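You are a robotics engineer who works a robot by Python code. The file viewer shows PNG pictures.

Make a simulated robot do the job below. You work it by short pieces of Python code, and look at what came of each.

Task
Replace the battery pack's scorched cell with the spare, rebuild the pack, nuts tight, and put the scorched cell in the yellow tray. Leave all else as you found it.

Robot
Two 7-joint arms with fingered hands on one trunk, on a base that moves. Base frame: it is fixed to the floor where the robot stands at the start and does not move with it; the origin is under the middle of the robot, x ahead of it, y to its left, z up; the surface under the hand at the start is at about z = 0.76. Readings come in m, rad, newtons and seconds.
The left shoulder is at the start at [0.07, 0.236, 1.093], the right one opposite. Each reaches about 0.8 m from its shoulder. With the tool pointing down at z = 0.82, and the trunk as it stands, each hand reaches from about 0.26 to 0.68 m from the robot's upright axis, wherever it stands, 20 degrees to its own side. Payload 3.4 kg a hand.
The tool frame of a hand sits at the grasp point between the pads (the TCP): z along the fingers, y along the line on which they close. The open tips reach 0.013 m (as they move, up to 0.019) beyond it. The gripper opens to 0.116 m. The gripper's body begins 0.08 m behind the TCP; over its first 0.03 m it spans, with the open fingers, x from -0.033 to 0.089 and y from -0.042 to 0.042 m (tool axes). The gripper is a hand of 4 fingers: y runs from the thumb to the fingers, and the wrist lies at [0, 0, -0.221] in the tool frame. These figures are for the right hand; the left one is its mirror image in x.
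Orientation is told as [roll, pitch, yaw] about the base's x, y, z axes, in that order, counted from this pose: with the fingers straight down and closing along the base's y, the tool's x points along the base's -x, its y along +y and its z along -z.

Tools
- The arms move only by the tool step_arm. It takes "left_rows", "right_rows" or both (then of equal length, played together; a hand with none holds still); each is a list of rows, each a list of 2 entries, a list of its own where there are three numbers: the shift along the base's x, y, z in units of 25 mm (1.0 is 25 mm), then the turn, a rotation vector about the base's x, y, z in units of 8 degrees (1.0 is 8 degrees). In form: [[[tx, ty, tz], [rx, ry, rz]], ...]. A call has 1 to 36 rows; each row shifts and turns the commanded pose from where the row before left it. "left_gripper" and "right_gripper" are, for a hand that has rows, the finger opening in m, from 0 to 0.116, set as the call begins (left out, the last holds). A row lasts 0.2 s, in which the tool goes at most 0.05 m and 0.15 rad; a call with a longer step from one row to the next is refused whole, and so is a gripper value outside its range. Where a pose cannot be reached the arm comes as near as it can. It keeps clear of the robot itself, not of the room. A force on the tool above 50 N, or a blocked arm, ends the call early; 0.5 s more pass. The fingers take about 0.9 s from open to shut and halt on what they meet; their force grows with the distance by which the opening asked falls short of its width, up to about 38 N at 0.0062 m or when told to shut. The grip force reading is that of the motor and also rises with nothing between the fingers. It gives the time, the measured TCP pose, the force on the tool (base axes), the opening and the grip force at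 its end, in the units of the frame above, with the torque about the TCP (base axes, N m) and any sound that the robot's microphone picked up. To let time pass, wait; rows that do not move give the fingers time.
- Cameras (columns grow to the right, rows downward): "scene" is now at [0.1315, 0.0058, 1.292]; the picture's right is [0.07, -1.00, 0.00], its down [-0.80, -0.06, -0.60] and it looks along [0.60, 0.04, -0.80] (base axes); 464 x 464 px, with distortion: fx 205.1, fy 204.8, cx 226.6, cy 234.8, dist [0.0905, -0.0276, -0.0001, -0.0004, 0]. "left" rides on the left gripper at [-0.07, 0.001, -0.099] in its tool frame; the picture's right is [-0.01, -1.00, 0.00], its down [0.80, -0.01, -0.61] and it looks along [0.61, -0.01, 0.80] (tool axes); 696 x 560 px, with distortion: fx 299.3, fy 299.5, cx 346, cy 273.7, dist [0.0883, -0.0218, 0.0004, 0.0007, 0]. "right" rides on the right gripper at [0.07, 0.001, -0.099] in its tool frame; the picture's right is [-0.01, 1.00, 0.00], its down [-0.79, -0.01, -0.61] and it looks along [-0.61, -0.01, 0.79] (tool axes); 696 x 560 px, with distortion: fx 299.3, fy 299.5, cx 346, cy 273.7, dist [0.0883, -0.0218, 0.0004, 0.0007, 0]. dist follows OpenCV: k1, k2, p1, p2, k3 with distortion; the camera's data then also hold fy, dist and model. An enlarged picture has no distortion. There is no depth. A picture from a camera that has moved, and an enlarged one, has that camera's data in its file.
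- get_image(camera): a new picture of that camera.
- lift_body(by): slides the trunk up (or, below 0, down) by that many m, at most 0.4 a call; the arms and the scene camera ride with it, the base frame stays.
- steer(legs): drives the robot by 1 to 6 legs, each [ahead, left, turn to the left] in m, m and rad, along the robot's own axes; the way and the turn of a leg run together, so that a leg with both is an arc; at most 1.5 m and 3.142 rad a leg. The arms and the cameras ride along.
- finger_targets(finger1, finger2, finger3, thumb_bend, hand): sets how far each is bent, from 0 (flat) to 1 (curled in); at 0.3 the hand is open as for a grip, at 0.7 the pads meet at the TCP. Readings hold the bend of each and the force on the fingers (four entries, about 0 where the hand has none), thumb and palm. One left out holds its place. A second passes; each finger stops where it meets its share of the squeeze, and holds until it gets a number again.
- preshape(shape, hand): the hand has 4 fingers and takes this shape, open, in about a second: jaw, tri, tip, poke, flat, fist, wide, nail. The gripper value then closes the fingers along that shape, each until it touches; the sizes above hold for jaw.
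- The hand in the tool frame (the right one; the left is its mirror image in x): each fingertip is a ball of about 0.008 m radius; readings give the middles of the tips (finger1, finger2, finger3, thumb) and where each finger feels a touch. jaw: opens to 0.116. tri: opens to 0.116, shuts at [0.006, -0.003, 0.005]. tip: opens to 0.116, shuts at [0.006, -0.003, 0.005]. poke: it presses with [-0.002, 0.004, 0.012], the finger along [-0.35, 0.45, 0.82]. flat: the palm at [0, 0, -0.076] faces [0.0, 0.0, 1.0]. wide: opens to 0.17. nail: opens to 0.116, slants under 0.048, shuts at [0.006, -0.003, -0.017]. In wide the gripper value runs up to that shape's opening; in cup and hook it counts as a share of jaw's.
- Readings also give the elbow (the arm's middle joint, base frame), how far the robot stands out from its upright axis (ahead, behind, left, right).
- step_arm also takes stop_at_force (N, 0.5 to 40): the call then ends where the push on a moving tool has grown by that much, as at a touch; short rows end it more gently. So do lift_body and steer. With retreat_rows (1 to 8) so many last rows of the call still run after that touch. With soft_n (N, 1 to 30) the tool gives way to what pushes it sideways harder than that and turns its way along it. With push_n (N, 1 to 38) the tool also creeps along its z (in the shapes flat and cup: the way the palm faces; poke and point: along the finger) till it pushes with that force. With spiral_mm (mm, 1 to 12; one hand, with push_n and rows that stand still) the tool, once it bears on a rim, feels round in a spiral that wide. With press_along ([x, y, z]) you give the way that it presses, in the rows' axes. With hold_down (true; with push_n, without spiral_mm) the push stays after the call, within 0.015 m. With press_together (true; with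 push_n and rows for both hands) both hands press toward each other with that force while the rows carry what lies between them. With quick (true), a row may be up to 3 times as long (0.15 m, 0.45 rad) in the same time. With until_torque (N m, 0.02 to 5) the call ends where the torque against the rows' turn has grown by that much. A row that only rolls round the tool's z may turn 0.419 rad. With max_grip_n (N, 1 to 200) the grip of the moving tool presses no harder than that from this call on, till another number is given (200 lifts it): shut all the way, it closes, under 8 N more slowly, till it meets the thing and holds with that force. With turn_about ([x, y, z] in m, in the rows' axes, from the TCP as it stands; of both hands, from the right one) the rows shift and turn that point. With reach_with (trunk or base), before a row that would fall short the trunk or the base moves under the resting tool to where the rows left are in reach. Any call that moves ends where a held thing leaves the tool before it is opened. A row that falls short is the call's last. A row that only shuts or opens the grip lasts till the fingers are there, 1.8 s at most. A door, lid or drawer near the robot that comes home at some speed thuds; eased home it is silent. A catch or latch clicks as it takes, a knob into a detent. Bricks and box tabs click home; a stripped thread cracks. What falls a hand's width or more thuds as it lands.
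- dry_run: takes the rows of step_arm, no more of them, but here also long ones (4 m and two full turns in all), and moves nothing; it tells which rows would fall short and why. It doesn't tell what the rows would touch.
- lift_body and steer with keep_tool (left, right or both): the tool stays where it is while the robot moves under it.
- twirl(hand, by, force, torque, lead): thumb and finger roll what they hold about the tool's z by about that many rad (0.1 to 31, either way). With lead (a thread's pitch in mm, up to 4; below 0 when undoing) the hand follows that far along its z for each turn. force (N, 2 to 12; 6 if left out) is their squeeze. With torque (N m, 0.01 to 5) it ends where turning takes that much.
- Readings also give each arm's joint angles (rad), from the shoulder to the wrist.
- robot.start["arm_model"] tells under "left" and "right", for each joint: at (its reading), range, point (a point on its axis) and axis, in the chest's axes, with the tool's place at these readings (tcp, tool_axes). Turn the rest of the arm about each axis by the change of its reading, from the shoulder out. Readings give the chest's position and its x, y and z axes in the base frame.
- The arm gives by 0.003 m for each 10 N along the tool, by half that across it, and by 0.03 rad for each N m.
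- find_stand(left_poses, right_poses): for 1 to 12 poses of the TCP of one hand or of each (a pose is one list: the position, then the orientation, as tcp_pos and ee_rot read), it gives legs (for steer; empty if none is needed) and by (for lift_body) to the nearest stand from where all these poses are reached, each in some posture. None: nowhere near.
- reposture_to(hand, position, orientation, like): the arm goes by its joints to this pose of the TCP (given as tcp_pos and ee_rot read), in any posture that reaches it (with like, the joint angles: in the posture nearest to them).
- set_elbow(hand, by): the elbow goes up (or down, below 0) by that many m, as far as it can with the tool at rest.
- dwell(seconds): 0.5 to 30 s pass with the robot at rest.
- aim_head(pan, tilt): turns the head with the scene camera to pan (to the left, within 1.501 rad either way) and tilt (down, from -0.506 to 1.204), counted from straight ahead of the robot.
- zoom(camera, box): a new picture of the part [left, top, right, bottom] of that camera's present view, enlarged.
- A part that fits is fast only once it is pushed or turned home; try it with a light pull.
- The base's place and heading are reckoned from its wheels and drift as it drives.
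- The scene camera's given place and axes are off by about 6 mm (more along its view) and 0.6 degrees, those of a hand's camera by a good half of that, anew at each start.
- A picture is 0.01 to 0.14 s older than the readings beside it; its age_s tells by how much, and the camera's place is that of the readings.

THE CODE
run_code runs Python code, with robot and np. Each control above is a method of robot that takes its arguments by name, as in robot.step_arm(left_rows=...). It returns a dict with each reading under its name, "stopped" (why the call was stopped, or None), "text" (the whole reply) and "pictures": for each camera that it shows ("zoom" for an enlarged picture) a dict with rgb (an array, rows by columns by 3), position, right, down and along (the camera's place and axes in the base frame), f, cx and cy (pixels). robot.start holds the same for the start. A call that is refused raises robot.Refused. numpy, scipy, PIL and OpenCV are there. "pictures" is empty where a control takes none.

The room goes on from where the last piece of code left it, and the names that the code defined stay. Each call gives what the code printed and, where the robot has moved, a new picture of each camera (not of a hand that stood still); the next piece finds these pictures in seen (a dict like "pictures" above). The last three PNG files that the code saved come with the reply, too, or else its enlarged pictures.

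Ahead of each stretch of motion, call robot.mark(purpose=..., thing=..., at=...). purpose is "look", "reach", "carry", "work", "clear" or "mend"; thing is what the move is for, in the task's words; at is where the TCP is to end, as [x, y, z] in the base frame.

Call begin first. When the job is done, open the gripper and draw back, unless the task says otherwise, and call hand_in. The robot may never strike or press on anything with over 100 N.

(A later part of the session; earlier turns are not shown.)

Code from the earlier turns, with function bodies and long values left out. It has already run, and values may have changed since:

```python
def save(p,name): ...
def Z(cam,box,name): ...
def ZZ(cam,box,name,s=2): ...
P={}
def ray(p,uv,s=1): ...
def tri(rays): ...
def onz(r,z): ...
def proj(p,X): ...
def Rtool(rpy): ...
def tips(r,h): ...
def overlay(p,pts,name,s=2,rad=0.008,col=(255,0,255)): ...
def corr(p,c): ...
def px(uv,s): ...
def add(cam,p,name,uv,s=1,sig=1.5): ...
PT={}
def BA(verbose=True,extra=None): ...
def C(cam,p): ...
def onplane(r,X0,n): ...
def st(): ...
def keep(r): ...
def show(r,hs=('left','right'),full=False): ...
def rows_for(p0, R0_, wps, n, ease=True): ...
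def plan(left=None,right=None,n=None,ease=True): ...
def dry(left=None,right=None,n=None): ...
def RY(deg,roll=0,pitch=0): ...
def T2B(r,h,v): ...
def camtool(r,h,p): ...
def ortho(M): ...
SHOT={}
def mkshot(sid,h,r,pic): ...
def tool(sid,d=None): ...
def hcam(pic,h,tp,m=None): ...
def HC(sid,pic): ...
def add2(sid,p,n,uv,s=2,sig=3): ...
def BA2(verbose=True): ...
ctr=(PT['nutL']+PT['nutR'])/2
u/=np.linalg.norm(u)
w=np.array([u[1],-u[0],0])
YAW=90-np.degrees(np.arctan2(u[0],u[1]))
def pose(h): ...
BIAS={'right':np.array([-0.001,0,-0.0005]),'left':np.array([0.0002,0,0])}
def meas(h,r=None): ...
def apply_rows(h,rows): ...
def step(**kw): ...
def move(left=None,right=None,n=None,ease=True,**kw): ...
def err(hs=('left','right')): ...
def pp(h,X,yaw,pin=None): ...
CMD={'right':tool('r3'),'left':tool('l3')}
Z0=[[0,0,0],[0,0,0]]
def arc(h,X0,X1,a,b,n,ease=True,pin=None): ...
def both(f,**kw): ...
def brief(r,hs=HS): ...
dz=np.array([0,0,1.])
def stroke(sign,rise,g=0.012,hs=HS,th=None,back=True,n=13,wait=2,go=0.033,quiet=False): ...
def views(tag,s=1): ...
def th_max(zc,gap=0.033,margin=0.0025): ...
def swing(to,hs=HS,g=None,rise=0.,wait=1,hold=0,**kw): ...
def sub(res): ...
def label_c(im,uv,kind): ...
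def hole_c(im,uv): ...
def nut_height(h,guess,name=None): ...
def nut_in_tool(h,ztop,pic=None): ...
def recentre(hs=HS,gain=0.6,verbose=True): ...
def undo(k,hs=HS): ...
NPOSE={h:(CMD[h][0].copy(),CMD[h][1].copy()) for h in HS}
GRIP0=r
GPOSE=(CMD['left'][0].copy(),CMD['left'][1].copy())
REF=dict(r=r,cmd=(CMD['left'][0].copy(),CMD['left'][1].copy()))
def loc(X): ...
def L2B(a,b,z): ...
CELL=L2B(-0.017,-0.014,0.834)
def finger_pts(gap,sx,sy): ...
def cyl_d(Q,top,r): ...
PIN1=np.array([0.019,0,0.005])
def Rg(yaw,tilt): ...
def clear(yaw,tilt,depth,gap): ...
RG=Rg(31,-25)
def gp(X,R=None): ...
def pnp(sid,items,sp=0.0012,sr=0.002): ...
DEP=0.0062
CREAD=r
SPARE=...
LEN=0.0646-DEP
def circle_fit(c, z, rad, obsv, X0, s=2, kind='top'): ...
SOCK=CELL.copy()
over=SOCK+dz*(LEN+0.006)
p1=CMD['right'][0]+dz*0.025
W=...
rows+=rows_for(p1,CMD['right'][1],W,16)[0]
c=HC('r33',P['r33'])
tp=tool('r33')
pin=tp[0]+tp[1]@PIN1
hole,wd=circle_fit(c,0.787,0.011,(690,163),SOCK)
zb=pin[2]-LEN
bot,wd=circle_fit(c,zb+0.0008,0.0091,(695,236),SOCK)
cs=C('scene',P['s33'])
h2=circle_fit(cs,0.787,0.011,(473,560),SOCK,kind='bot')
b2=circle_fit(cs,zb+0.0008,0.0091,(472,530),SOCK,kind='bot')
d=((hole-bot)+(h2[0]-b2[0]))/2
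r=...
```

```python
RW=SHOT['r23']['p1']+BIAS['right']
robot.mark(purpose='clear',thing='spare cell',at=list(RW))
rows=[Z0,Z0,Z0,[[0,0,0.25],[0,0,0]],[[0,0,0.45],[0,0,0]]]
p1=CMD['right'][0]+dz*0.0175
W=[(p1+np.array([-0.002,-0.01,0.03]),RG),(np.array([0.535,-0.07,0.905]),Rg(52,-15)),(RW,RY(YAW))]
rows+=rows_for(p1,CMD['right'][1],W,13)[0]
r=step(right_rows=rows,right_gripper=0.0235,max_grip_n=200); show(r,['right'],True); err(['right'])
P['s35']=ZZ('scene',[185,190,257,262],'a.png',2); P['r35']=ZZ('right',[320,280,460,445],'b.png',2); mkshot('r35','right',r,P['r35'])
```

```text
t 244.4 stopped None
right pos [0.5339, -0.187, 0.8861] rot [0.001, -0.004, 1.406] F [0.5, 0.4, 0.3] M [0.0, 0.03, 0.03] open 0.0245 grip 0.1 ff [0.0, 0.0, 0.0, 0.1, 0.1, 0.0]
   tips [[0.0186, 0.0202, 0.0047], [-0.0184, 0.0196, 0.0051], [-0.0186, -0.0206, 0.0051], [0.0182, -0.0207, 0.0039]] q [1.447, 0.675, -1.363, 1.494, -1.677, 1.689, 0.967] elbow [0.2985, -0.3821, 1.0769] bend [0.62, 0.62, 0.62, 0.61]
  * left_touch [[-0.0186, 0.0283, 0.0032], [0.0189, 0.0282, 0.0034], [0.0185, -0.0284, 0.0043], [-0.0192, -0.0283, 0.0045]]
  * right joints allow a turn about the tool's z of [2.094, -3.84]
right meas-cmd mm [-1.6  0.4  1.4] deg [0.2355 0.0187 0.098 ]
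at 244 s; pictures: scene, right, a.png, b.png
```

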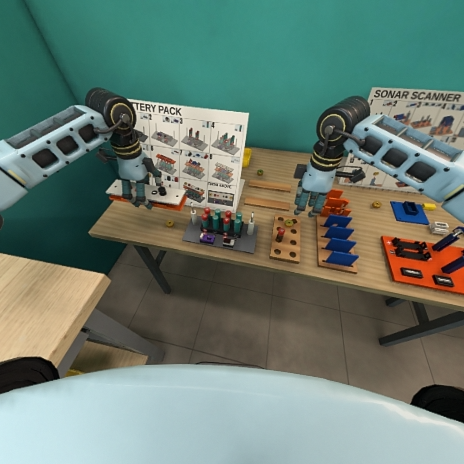

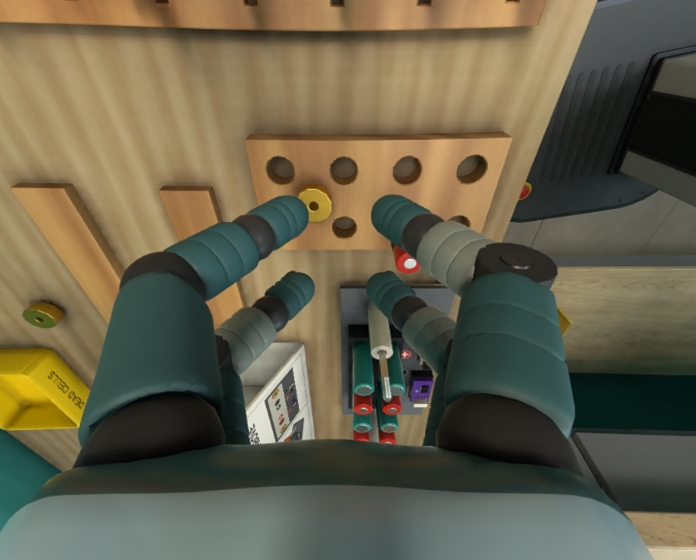

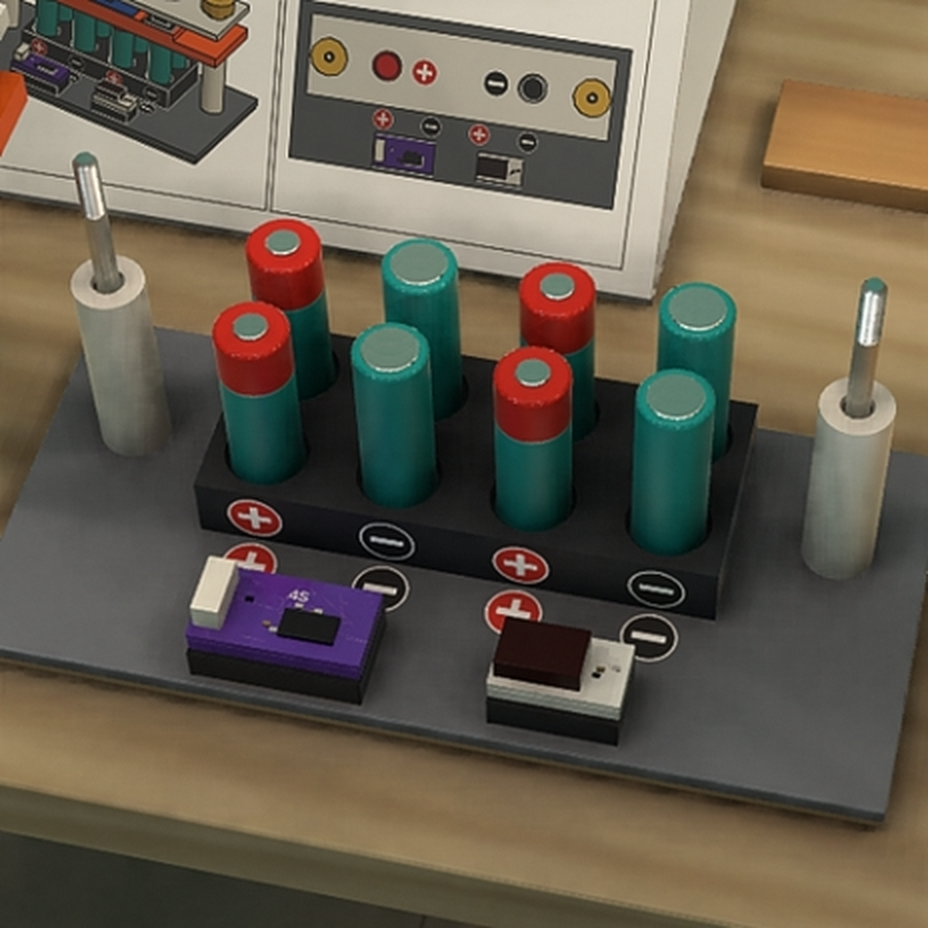

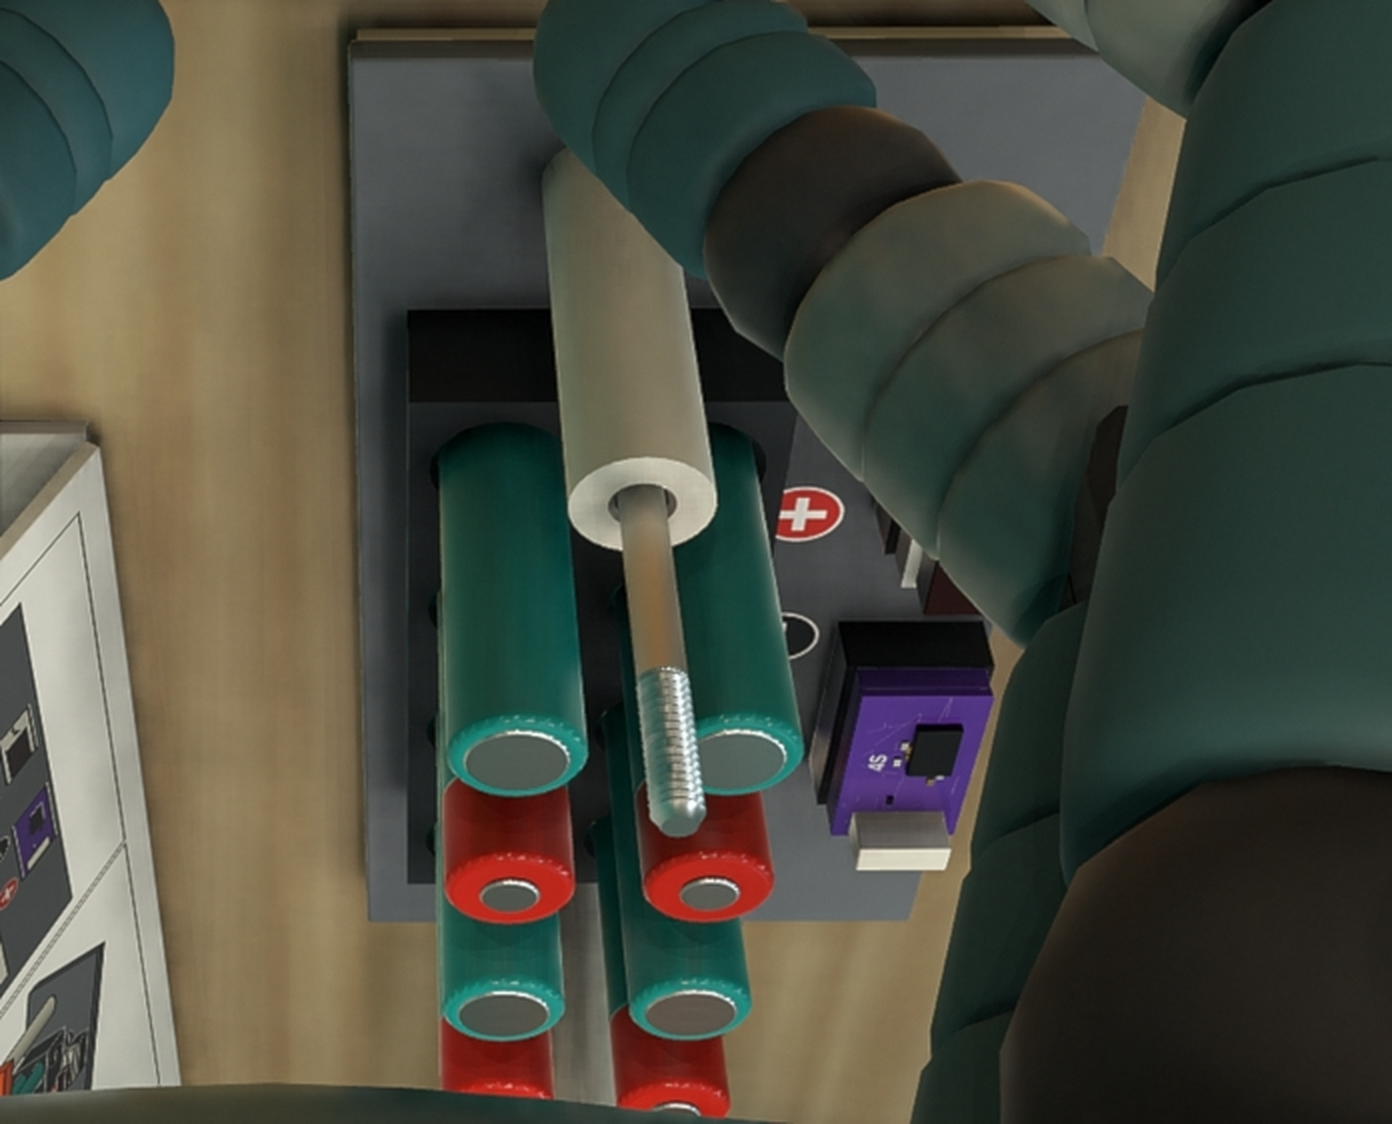

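```python
p,R=REF['cmd']; cur=CMD['left'][0]
robot.mark(purpose='carry',thing='orange holder with its plates and cover, back onto the rods',at=list(GPOSE[0]))
r=move(left=[(cur+dz*0.009-u*0.04,R),(p+dz*0.021+u*0.02,R),(p+dz*0.009,R)],n=15); show(r,['left'],True); err(['left'])
print('ref reading',REF['r']['left_tcp_pos'],REF['r']['left_ee_rot'])
P['s36']=ZZ('scene',[170,167,272,269],'c.png',2); P['r36']=ZZ('right',[320,280,460,445],'b.png',2); P['l36']=robot.get_image(camera='left')['pictures']['left']
```

```text
t 248.7 stopped None
left pos [0.538, 0.0416, 0.8824] rot [0.003, -0.002, 1.405] F [0.2, -0.7, -3.0] M [-0.02, 0.04, -0.04] open 0.0504 grip 15.1 ff [12.6, 12.1, 13.1, 0.0, 11.4, 0.0]
   tips [[-0.0186, 0.0333, 0.0042], [0.0191, 0.0334, 0.0037], [0.0193, -0.0328, 0.0036], [-0.0187, -0.0336, 0.005]] q [1.463, 0.244, -1.379, 1.237, -1.73, 1.693, 0.806] elbow [0.3412, 0.2725, 1.0758] bend [0.53, 0.53, 0.53, 0.53]
  * left_touch [[-0.0191, 0.0284, 0.0046], [0.0186, 0.028, 0.0034], [0.0187, -0.0284, 0.0033], [-0.019, -0.0289, 0.0049]]
  * left joints allow a turn about the tool's z of [3.665, -2.269]
left meas-cmd mm [-0.6868 -1.0232  0.4   ] deg [0.1414 0.1506 0.0408]
ref reading [0.5414, 0.0432, 0.8716] [0.003, -0.002, 1.405]
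at 249 s; pictures: scene, left, c.png, b.png
```

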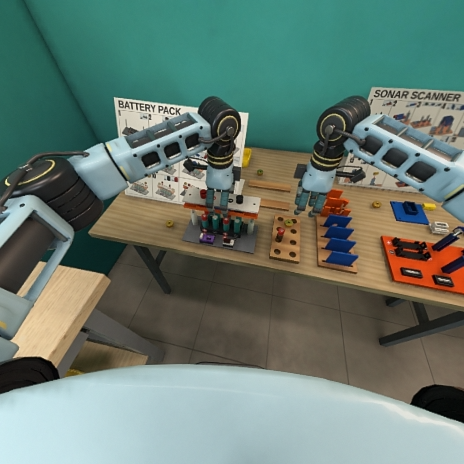

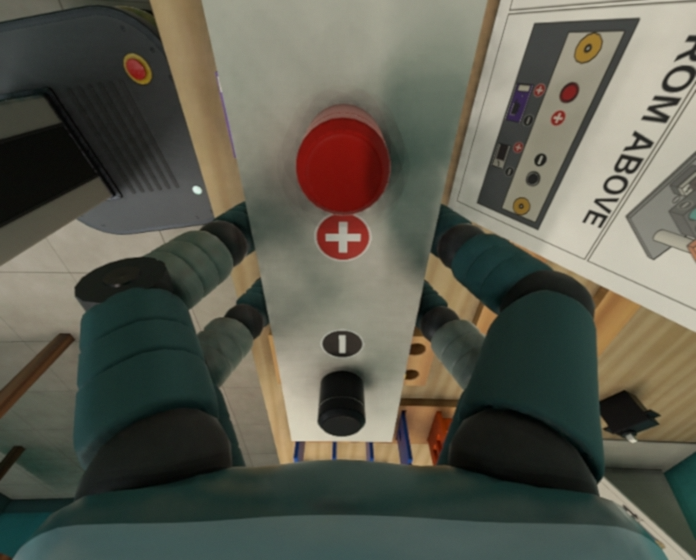

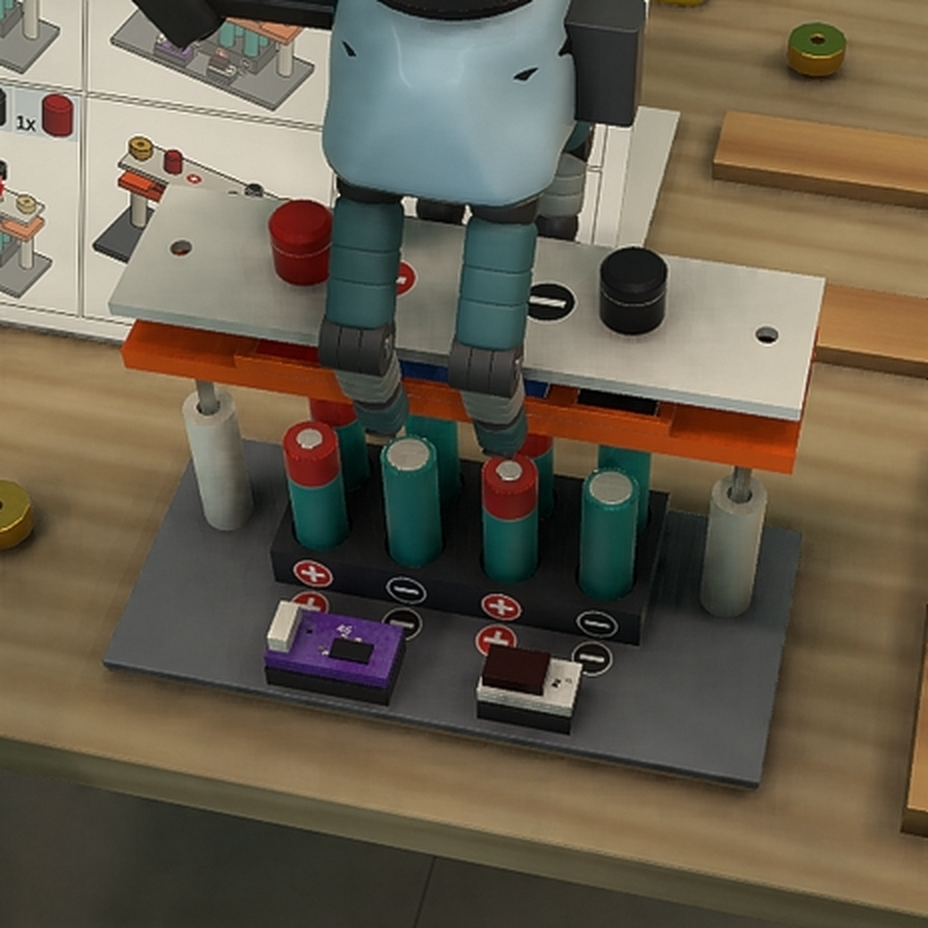

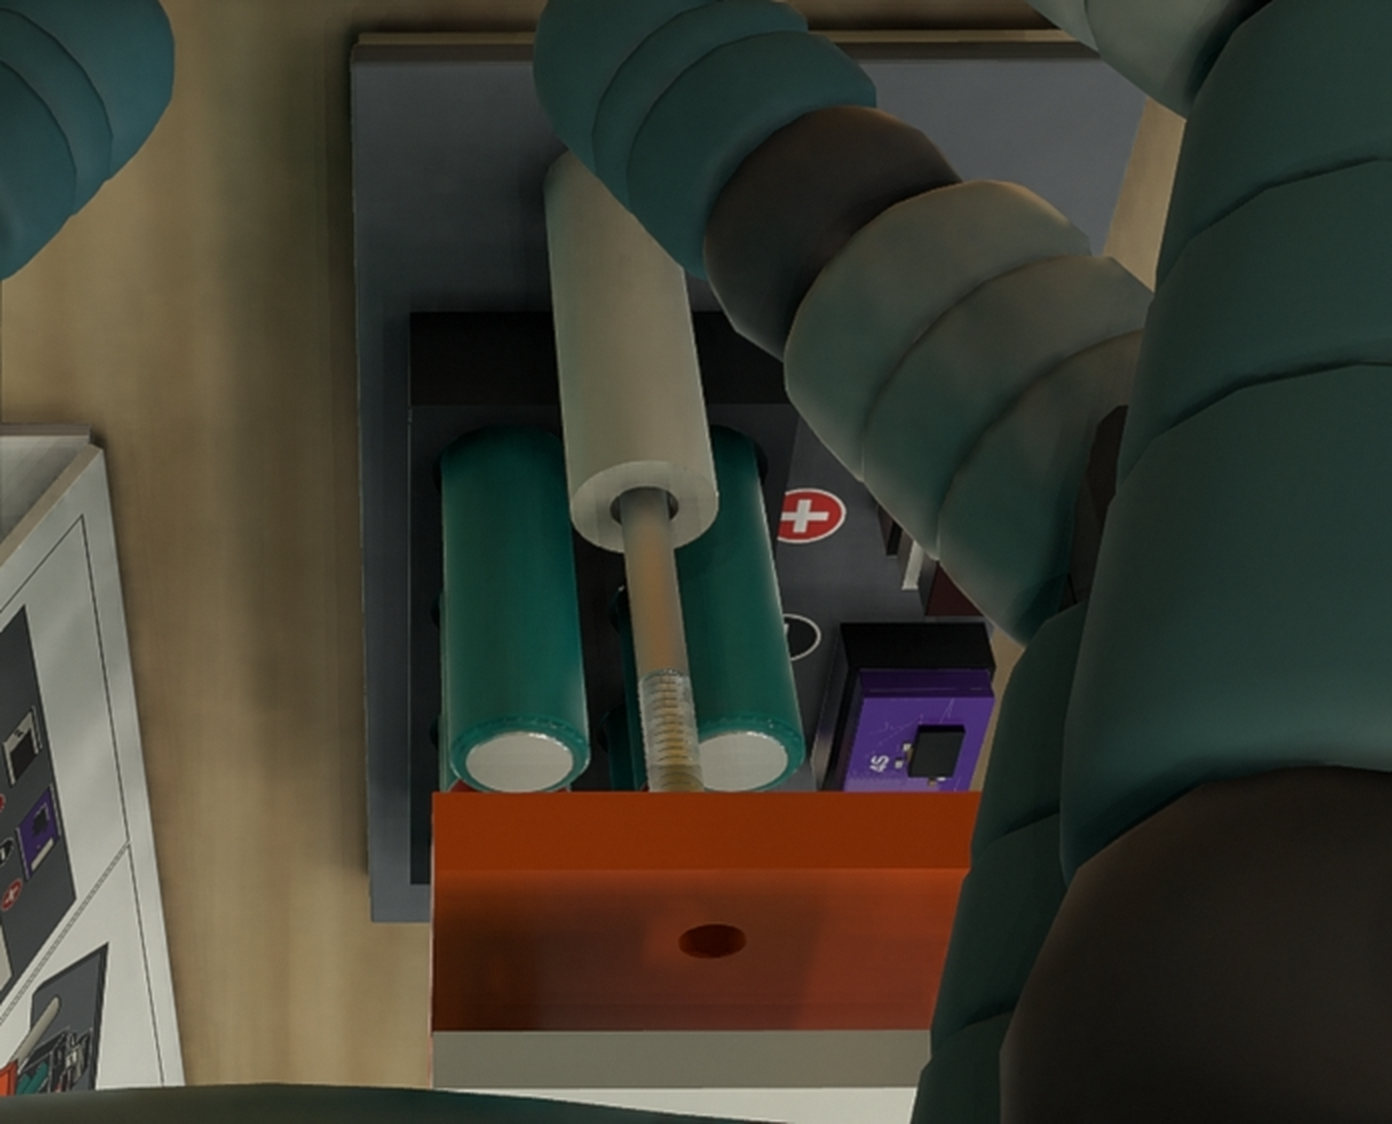

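```python
mkshot('r36','right',st(),P['r36']); cr=HC('r36',P['r36']); cs=C('scene',P['s36'])
def loc(X): return np.array([(X-ctr)@u,(X-ctr)@w,X[2]])
rodR=tri([ray(cs,(750,408),2),ray(cr,(680,825),2)]); print('rodR',loc(rodR[0]),rodR[1])
rodL=onz(ray(cs,(192,319),2),rodR[0][2]); print('rodL',loc(rodL))
corner=tri([ray(cs,(793,473),2),ray(cr,(981,791),2)]); print('holder FR bottom',loc(corner[0]),corner[1])
for zz in (0.877,0.878,0.879): print('holder hole R',loc(onz(ray(cr,(712,941),2),zz)),'cover holes',loc(onz(ray(cs,(181,247),2),zz+0.021)),loc(onz(ray(cs,(767,335),2),zz+0.021)))
cs0=C('scene',P['s22']); cr0=HC('r23',P['r22'])
X=tri([ray(cs0,(758,355),2),ray(cr0,(354,523))]); print('ref cover hole R',loc(X[0]),X[1],'L',loc(onz(ray(cs0,(181,267),2),X[0][2])),'holder hole',loc(onz(ray(cr0,(344,425)),X[0][2]-0.021)),'rod',loc(onz(ray(cr0,(691,823),2),rodR[0][2])))
P['r37']=ZZ('right',[345,385,435,458],'a.png',2); P['s37']=ZZ('scene',[222,190,269,237],'b.png',2); P['s38']=ZZ('scene',[175,185,222,232],'c.png',2)
```

```text
rodR [-0.0915  0.001   0.8672] [0.00028639841569142604, 0.0002863984156913984]
rodL [0.0917 0.0003 0.8672]
holder FR bottom [-0.108  -0.0272  0.8728] [0.000781835090896588, 0.000781835090896655]
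holder hole R [-0.0856 -0.0016  0.877 ] cover holes [0.0909 0.0008 0.898 ] [-0.0936  0.0022  0.898 ]
holder hole R [-0.0875 -0.0013  0.878 ] cover holes [ 0.0904 -0.0003  0.899 ] [-0.0936  0.0011  0.899 ]
holder hole R [-0.0895 -0.001   0.879 ] cover holes [ 0.0899 -0.0013  0.9   ] [-0.0936  0.0001  0.9   ]
ref cover hole R [-0.0919  0.0023  0.8889] [0.00021659127035366892, 0.00021659127035392748] L [0.0924 0.0014 0.8889] holder hole [-0.0905  0.0015  0.8679] rod [-0.0947  0.0016  0.8672]
at 249 s; pictures: a.png, b.png, c.png
```

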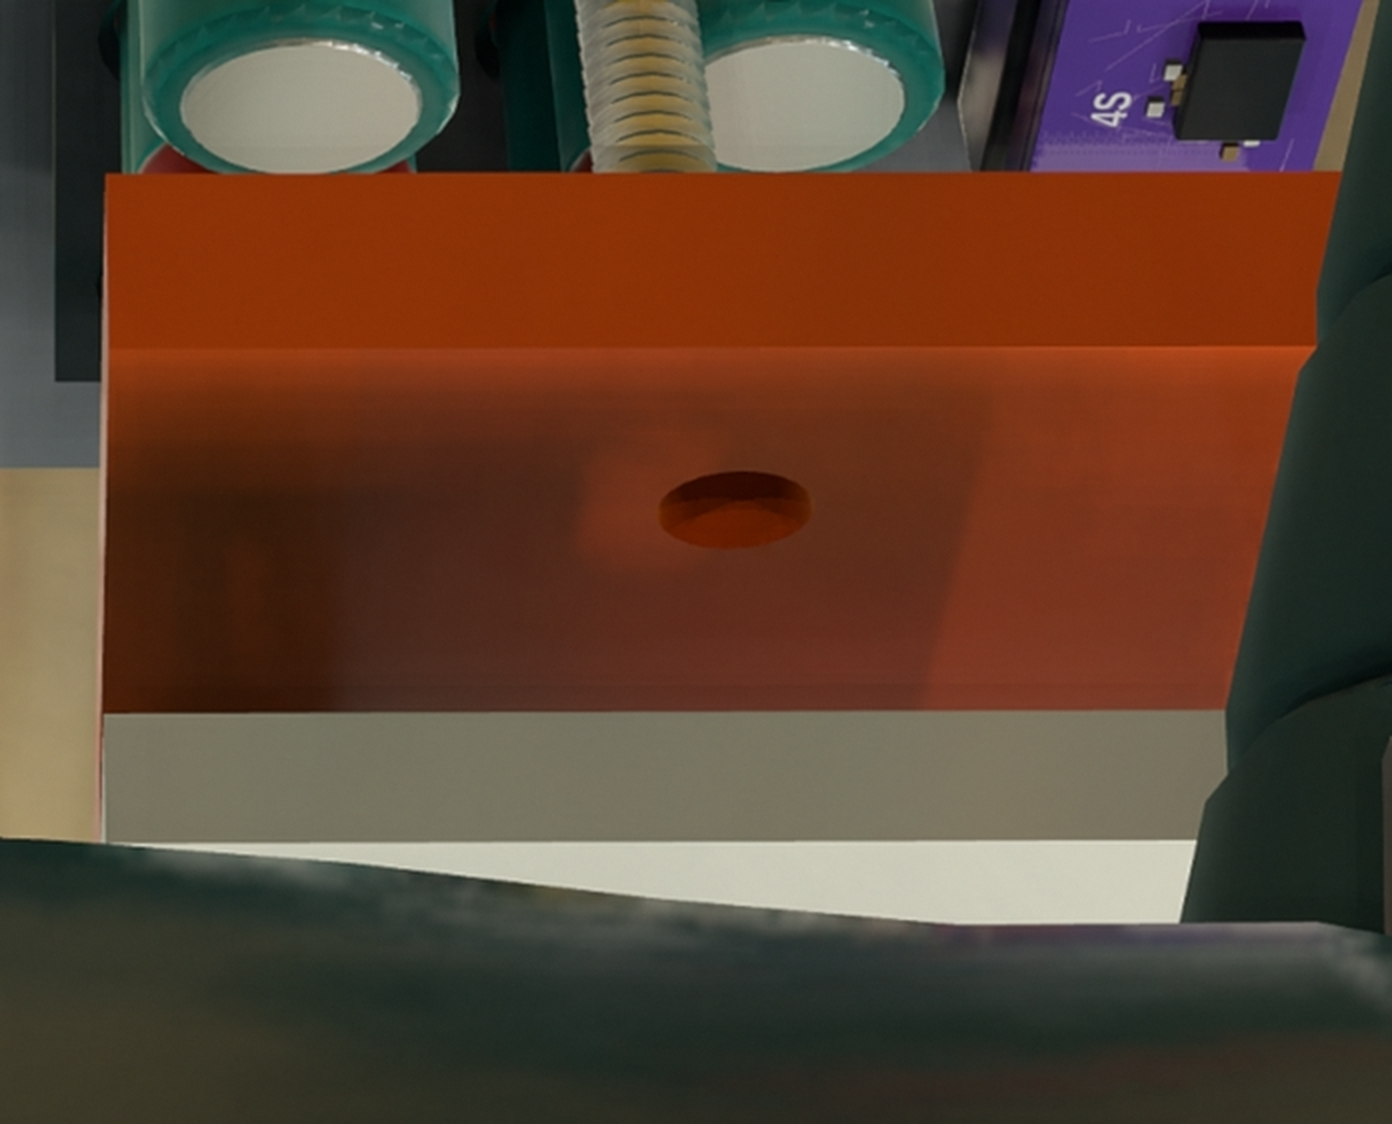

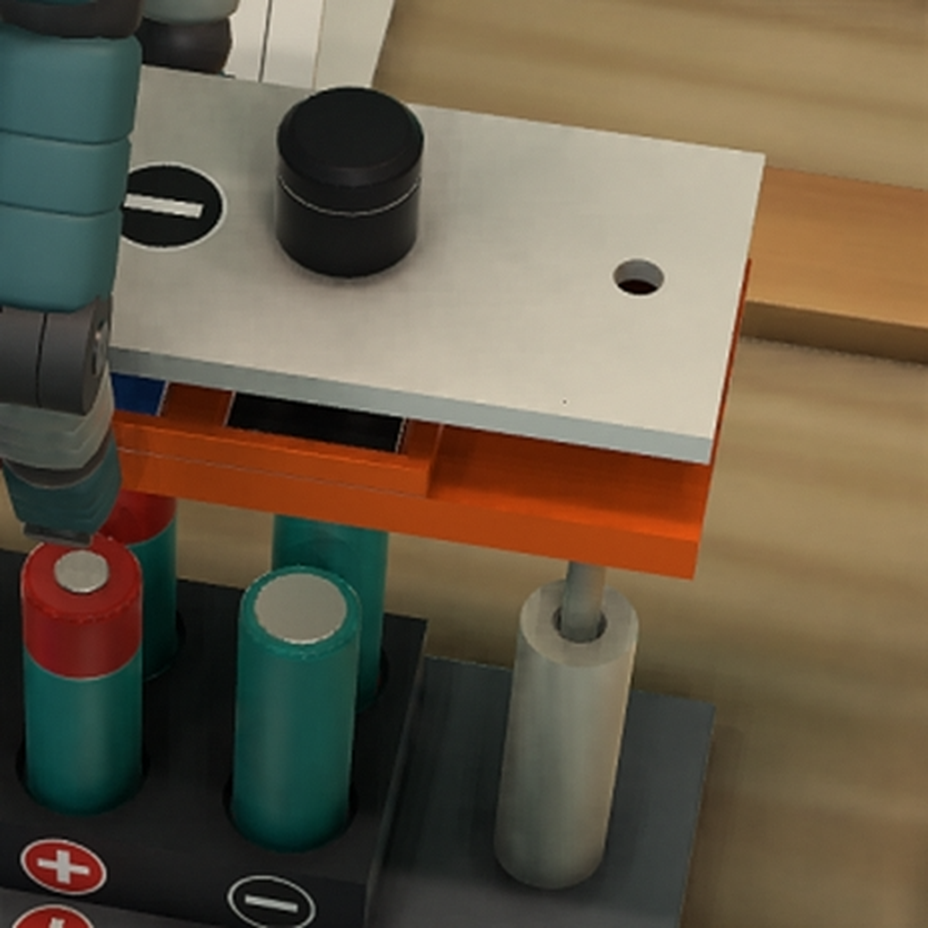

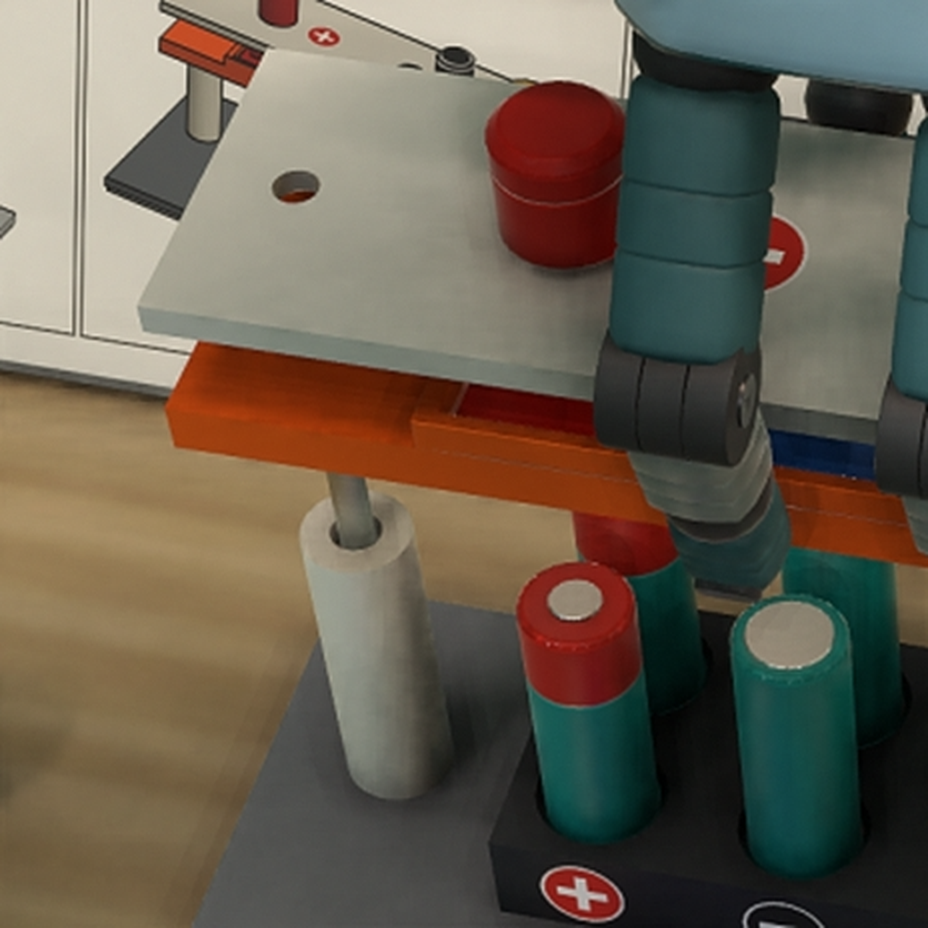

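```python
sh=u*0.0019+w*0.0017
r=step(left_rows=[[list((sh-dz*0.001)/0.025),[0,0,0]],[[0,0,-0.06],[0,0,0]]]+[[[0,0,-0.09],[0,0,0]]]*7,stop_at_force=3); show(r,['left']); err(['left'])
P['r39']=ZZ('right',[335,345,445,450],'a.png',1); P['s39']=ZZ('scene',[170,167,272,269],'c.png',2)
```

```text
t 250.9 stopped None
left pos [0.5395, 0.0431, 0.865] rot [0.003, -0.002, 1.405] F [-1.5, -0.8, -2.7] M [0.06, 0.02, 0.07] open 0.0504 grip 14.3 ff [13.4, 12.2, 13.0, 0.0, 11.0, 0.0]
  * left_touch [[-0.0192, 0.0281, 0.0031], [0.0188, 0.028, 0.0052], [0.0191, -0.028, 0.0037], [-0.0195, -0.028, 0.0053]]
  * left joints allow a turn about the tool's z of [3.665, -2.269]
left meas-cmd mm [-1.1782 -1.1152  1.25  ] deg [0.1414 0.1506 0.0408]
at 251 s; pictures: scene, left, a.png, c.png
```

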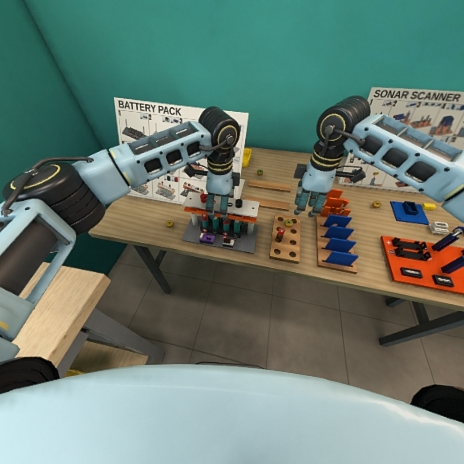

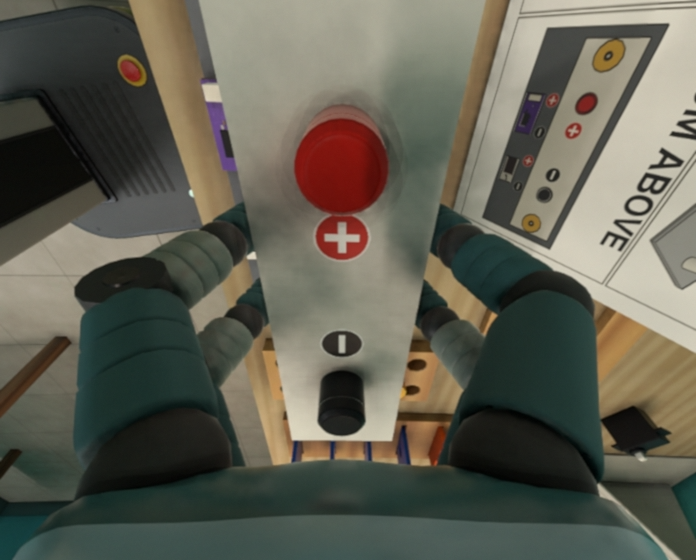

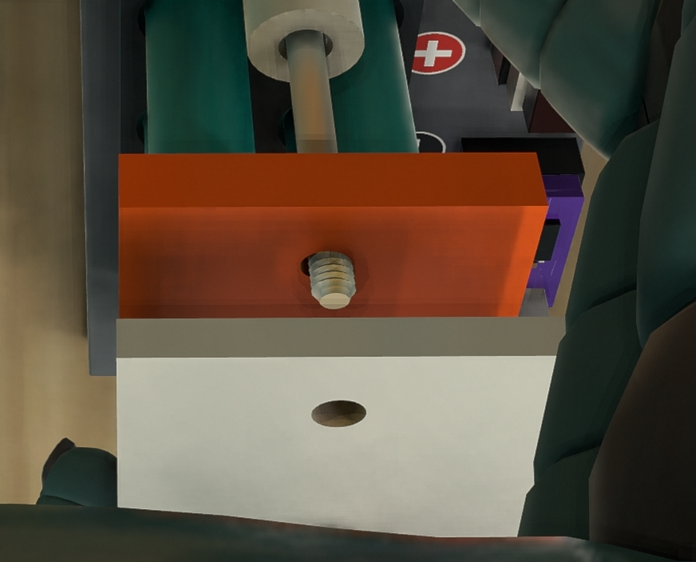

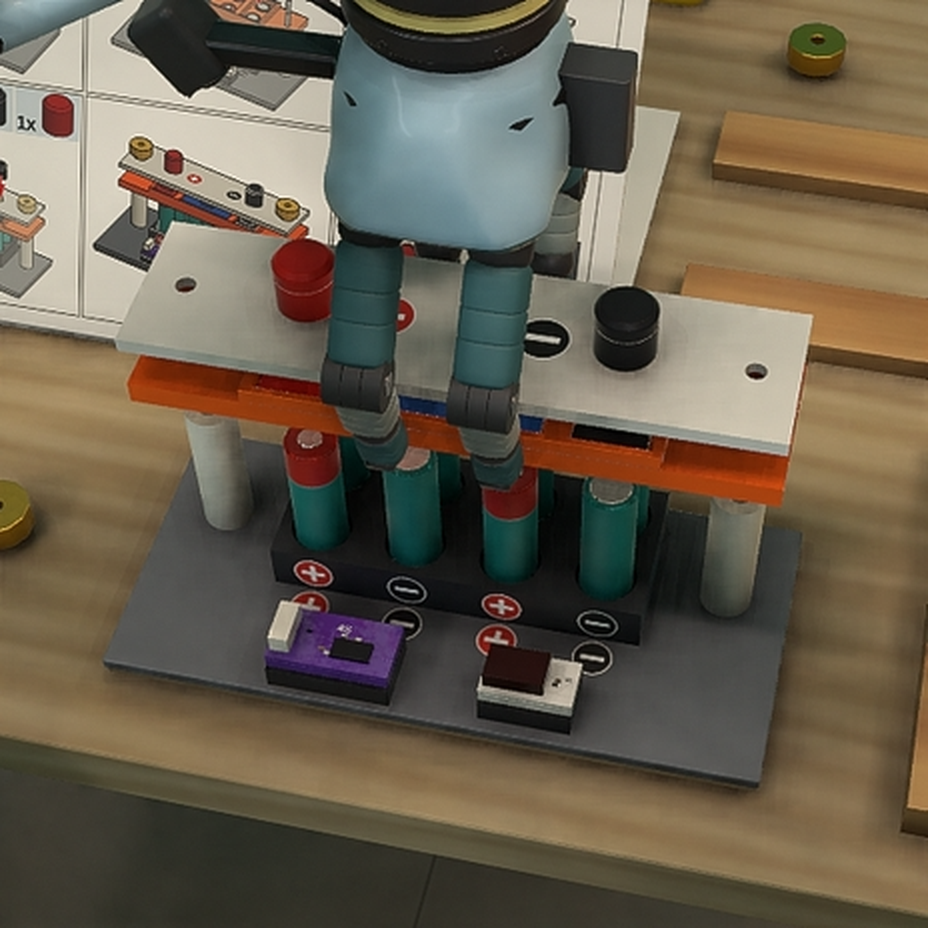

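```python
r=step(left_rows=[[list((-w*0.0007-dz*0.002)/0.025),[0,0,0]]]+[[[0,0,-0.12],[0,0,0]]]*5+[[[0,0,-0.08],[0,0,0]]]*7,stop_at_force=5); show(r,['left']); print('grip z',GRIP0['left_tcp_pos'])
P['r40']=ZZ('right',[320,280,460,445],'a.png',1); P['s40']=ZZ('scene',[170,167,272,269],'c.png',2)
```

```text
t 253.7 stopped None
left pos [0.5399, 0.0438, 0.835] rot [0.003, -0.002, 1.405] F [-0.5, 0.6, 2.2] M [0.06, 0.04, 0.01] open 0.0504 grip 14.5 ff [13.3, 12.3, 12.9, 0.0, 12.9, 0.1]
  * left_touch [[-0.0187, 0.0283, 0.004], [0.0189, 0.0283, 0.0046], [0.0193, -0.0278, 0.004], [-0.0194, -0.0277, 0.0035]]
  * left joints allow a turn about the tool's z of [3.665, -2.269]
grip z [0.5398, 0.043, 0.8358]
at 254 s; pictures: scene, left, a.png, c.png
```

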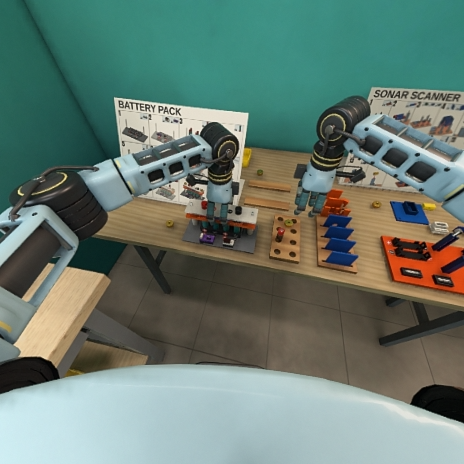

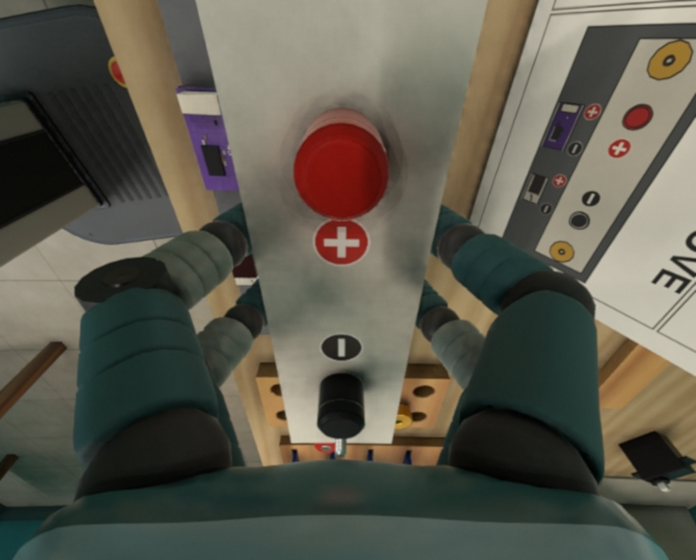

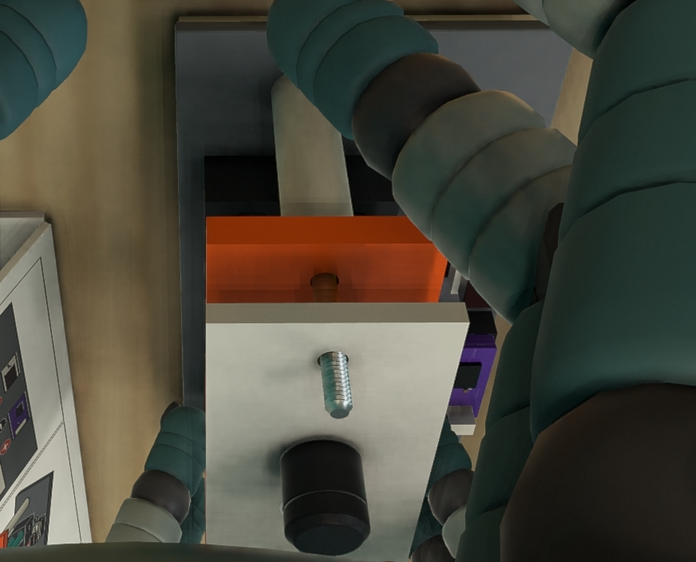

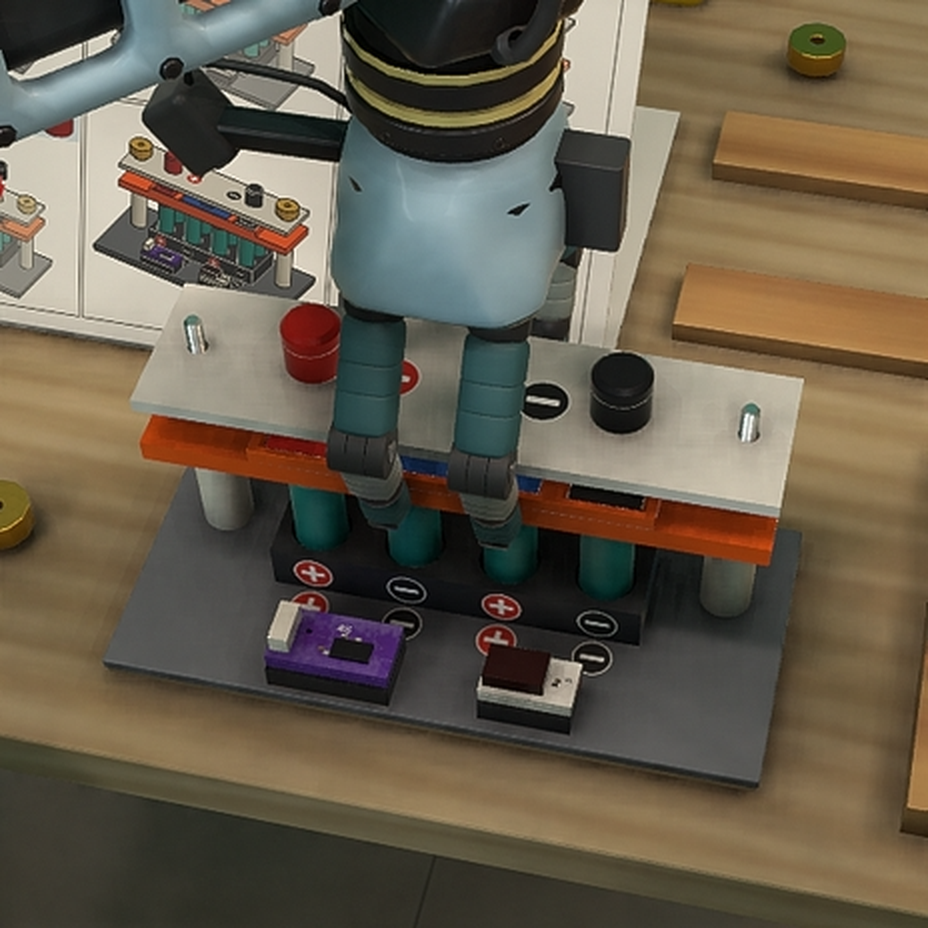

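```python
robot.mark(purpose='clear',thing='orange holder of the battery pack',at=list(CMD['left'][0]+dz*0.06+u*0.1))
p0=CMD['left'][0]; R=CMD['left'][1]
rows=[Z0,Z0,[[0,0,0.25],[0,0,0]],[[0,0,0.5],[0,0,0]]]
rows+=rows_for(p0+dz*0.01875,R,[(p0+dz*0.052+u*0.02,R),(p0+dz*0.062+u*0.10,R),(np.array([*(NPOSE['left'][0][:2]-u[:2]*0.012),0.872]),R)],9,ease=False)[0]
r=step(left_rows=rows,left_gripper=0.075); brief(r,['left'])
robot.mark(purpose='reach',thing='both nuts',at=list(NPOSE['right'][0]))
r=move(left=[(NPOSE['left'][0]+dz*0.04,NPOSE['left'][1]),(NPOSE['left'][0]+dz*0.0005,NPOSE['left'][1])],right=[(NPOSE['right'][0]+dz*0.04,NPOSE['right'][1]),(NPOSE['right'][0]+dz*0.0005,NPOSE['right'][1])],n=8,left_gripper=0.037,right_gripper=0.037); brief(r); err()
views('41'); P['s41']=ZZ('scene',[180,187,262,269],'c.png',2)
for h,zt_ in (('left',0.775),('right',0.7904)): print(h,nut_in_tool(h,meas(h)[0][2]-zt_,P[h[0]+'41']),meas(h)[0][2]-zt_)
```

```text
t 259.1 None | l F[-1.0, -0.7, -0.5] M[-0.02, 0.01, 0.0] ff[0.1, 0.1, 0.0, 0.0] o0.0738 z0.8731
t 262.0 None | l F[-1.4, -0.6, -0.2] M[-0.02, -0.01, 0.01] ff[0.0, 0.0, 0.1, 0.0] o0.037 z0.776 | r F[0.1, 0.2, 0.4] M[0.0, -0.01, 0.01] ff[0.0, 0.0, 0.0, 0.0] o0.0379 z0.7927
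left meas-cmd mm [-0.3 -1.1 -0.1] deg [ 0.3298  0.2353 -0.0004]
right meas-cmd mm [-1.6  0.7  0.2] deg [ 0.292   0.0091 -0.0569]
left (array([ 0.0181, -0.    ]), np.int32(223)) 0.0010000000000000009
right (array([-0.0151, -0.001 ]), np.int32(220)) 0.0018000000000000238
at 262 s; pictures: scene, right, left, a.png, c.png
```

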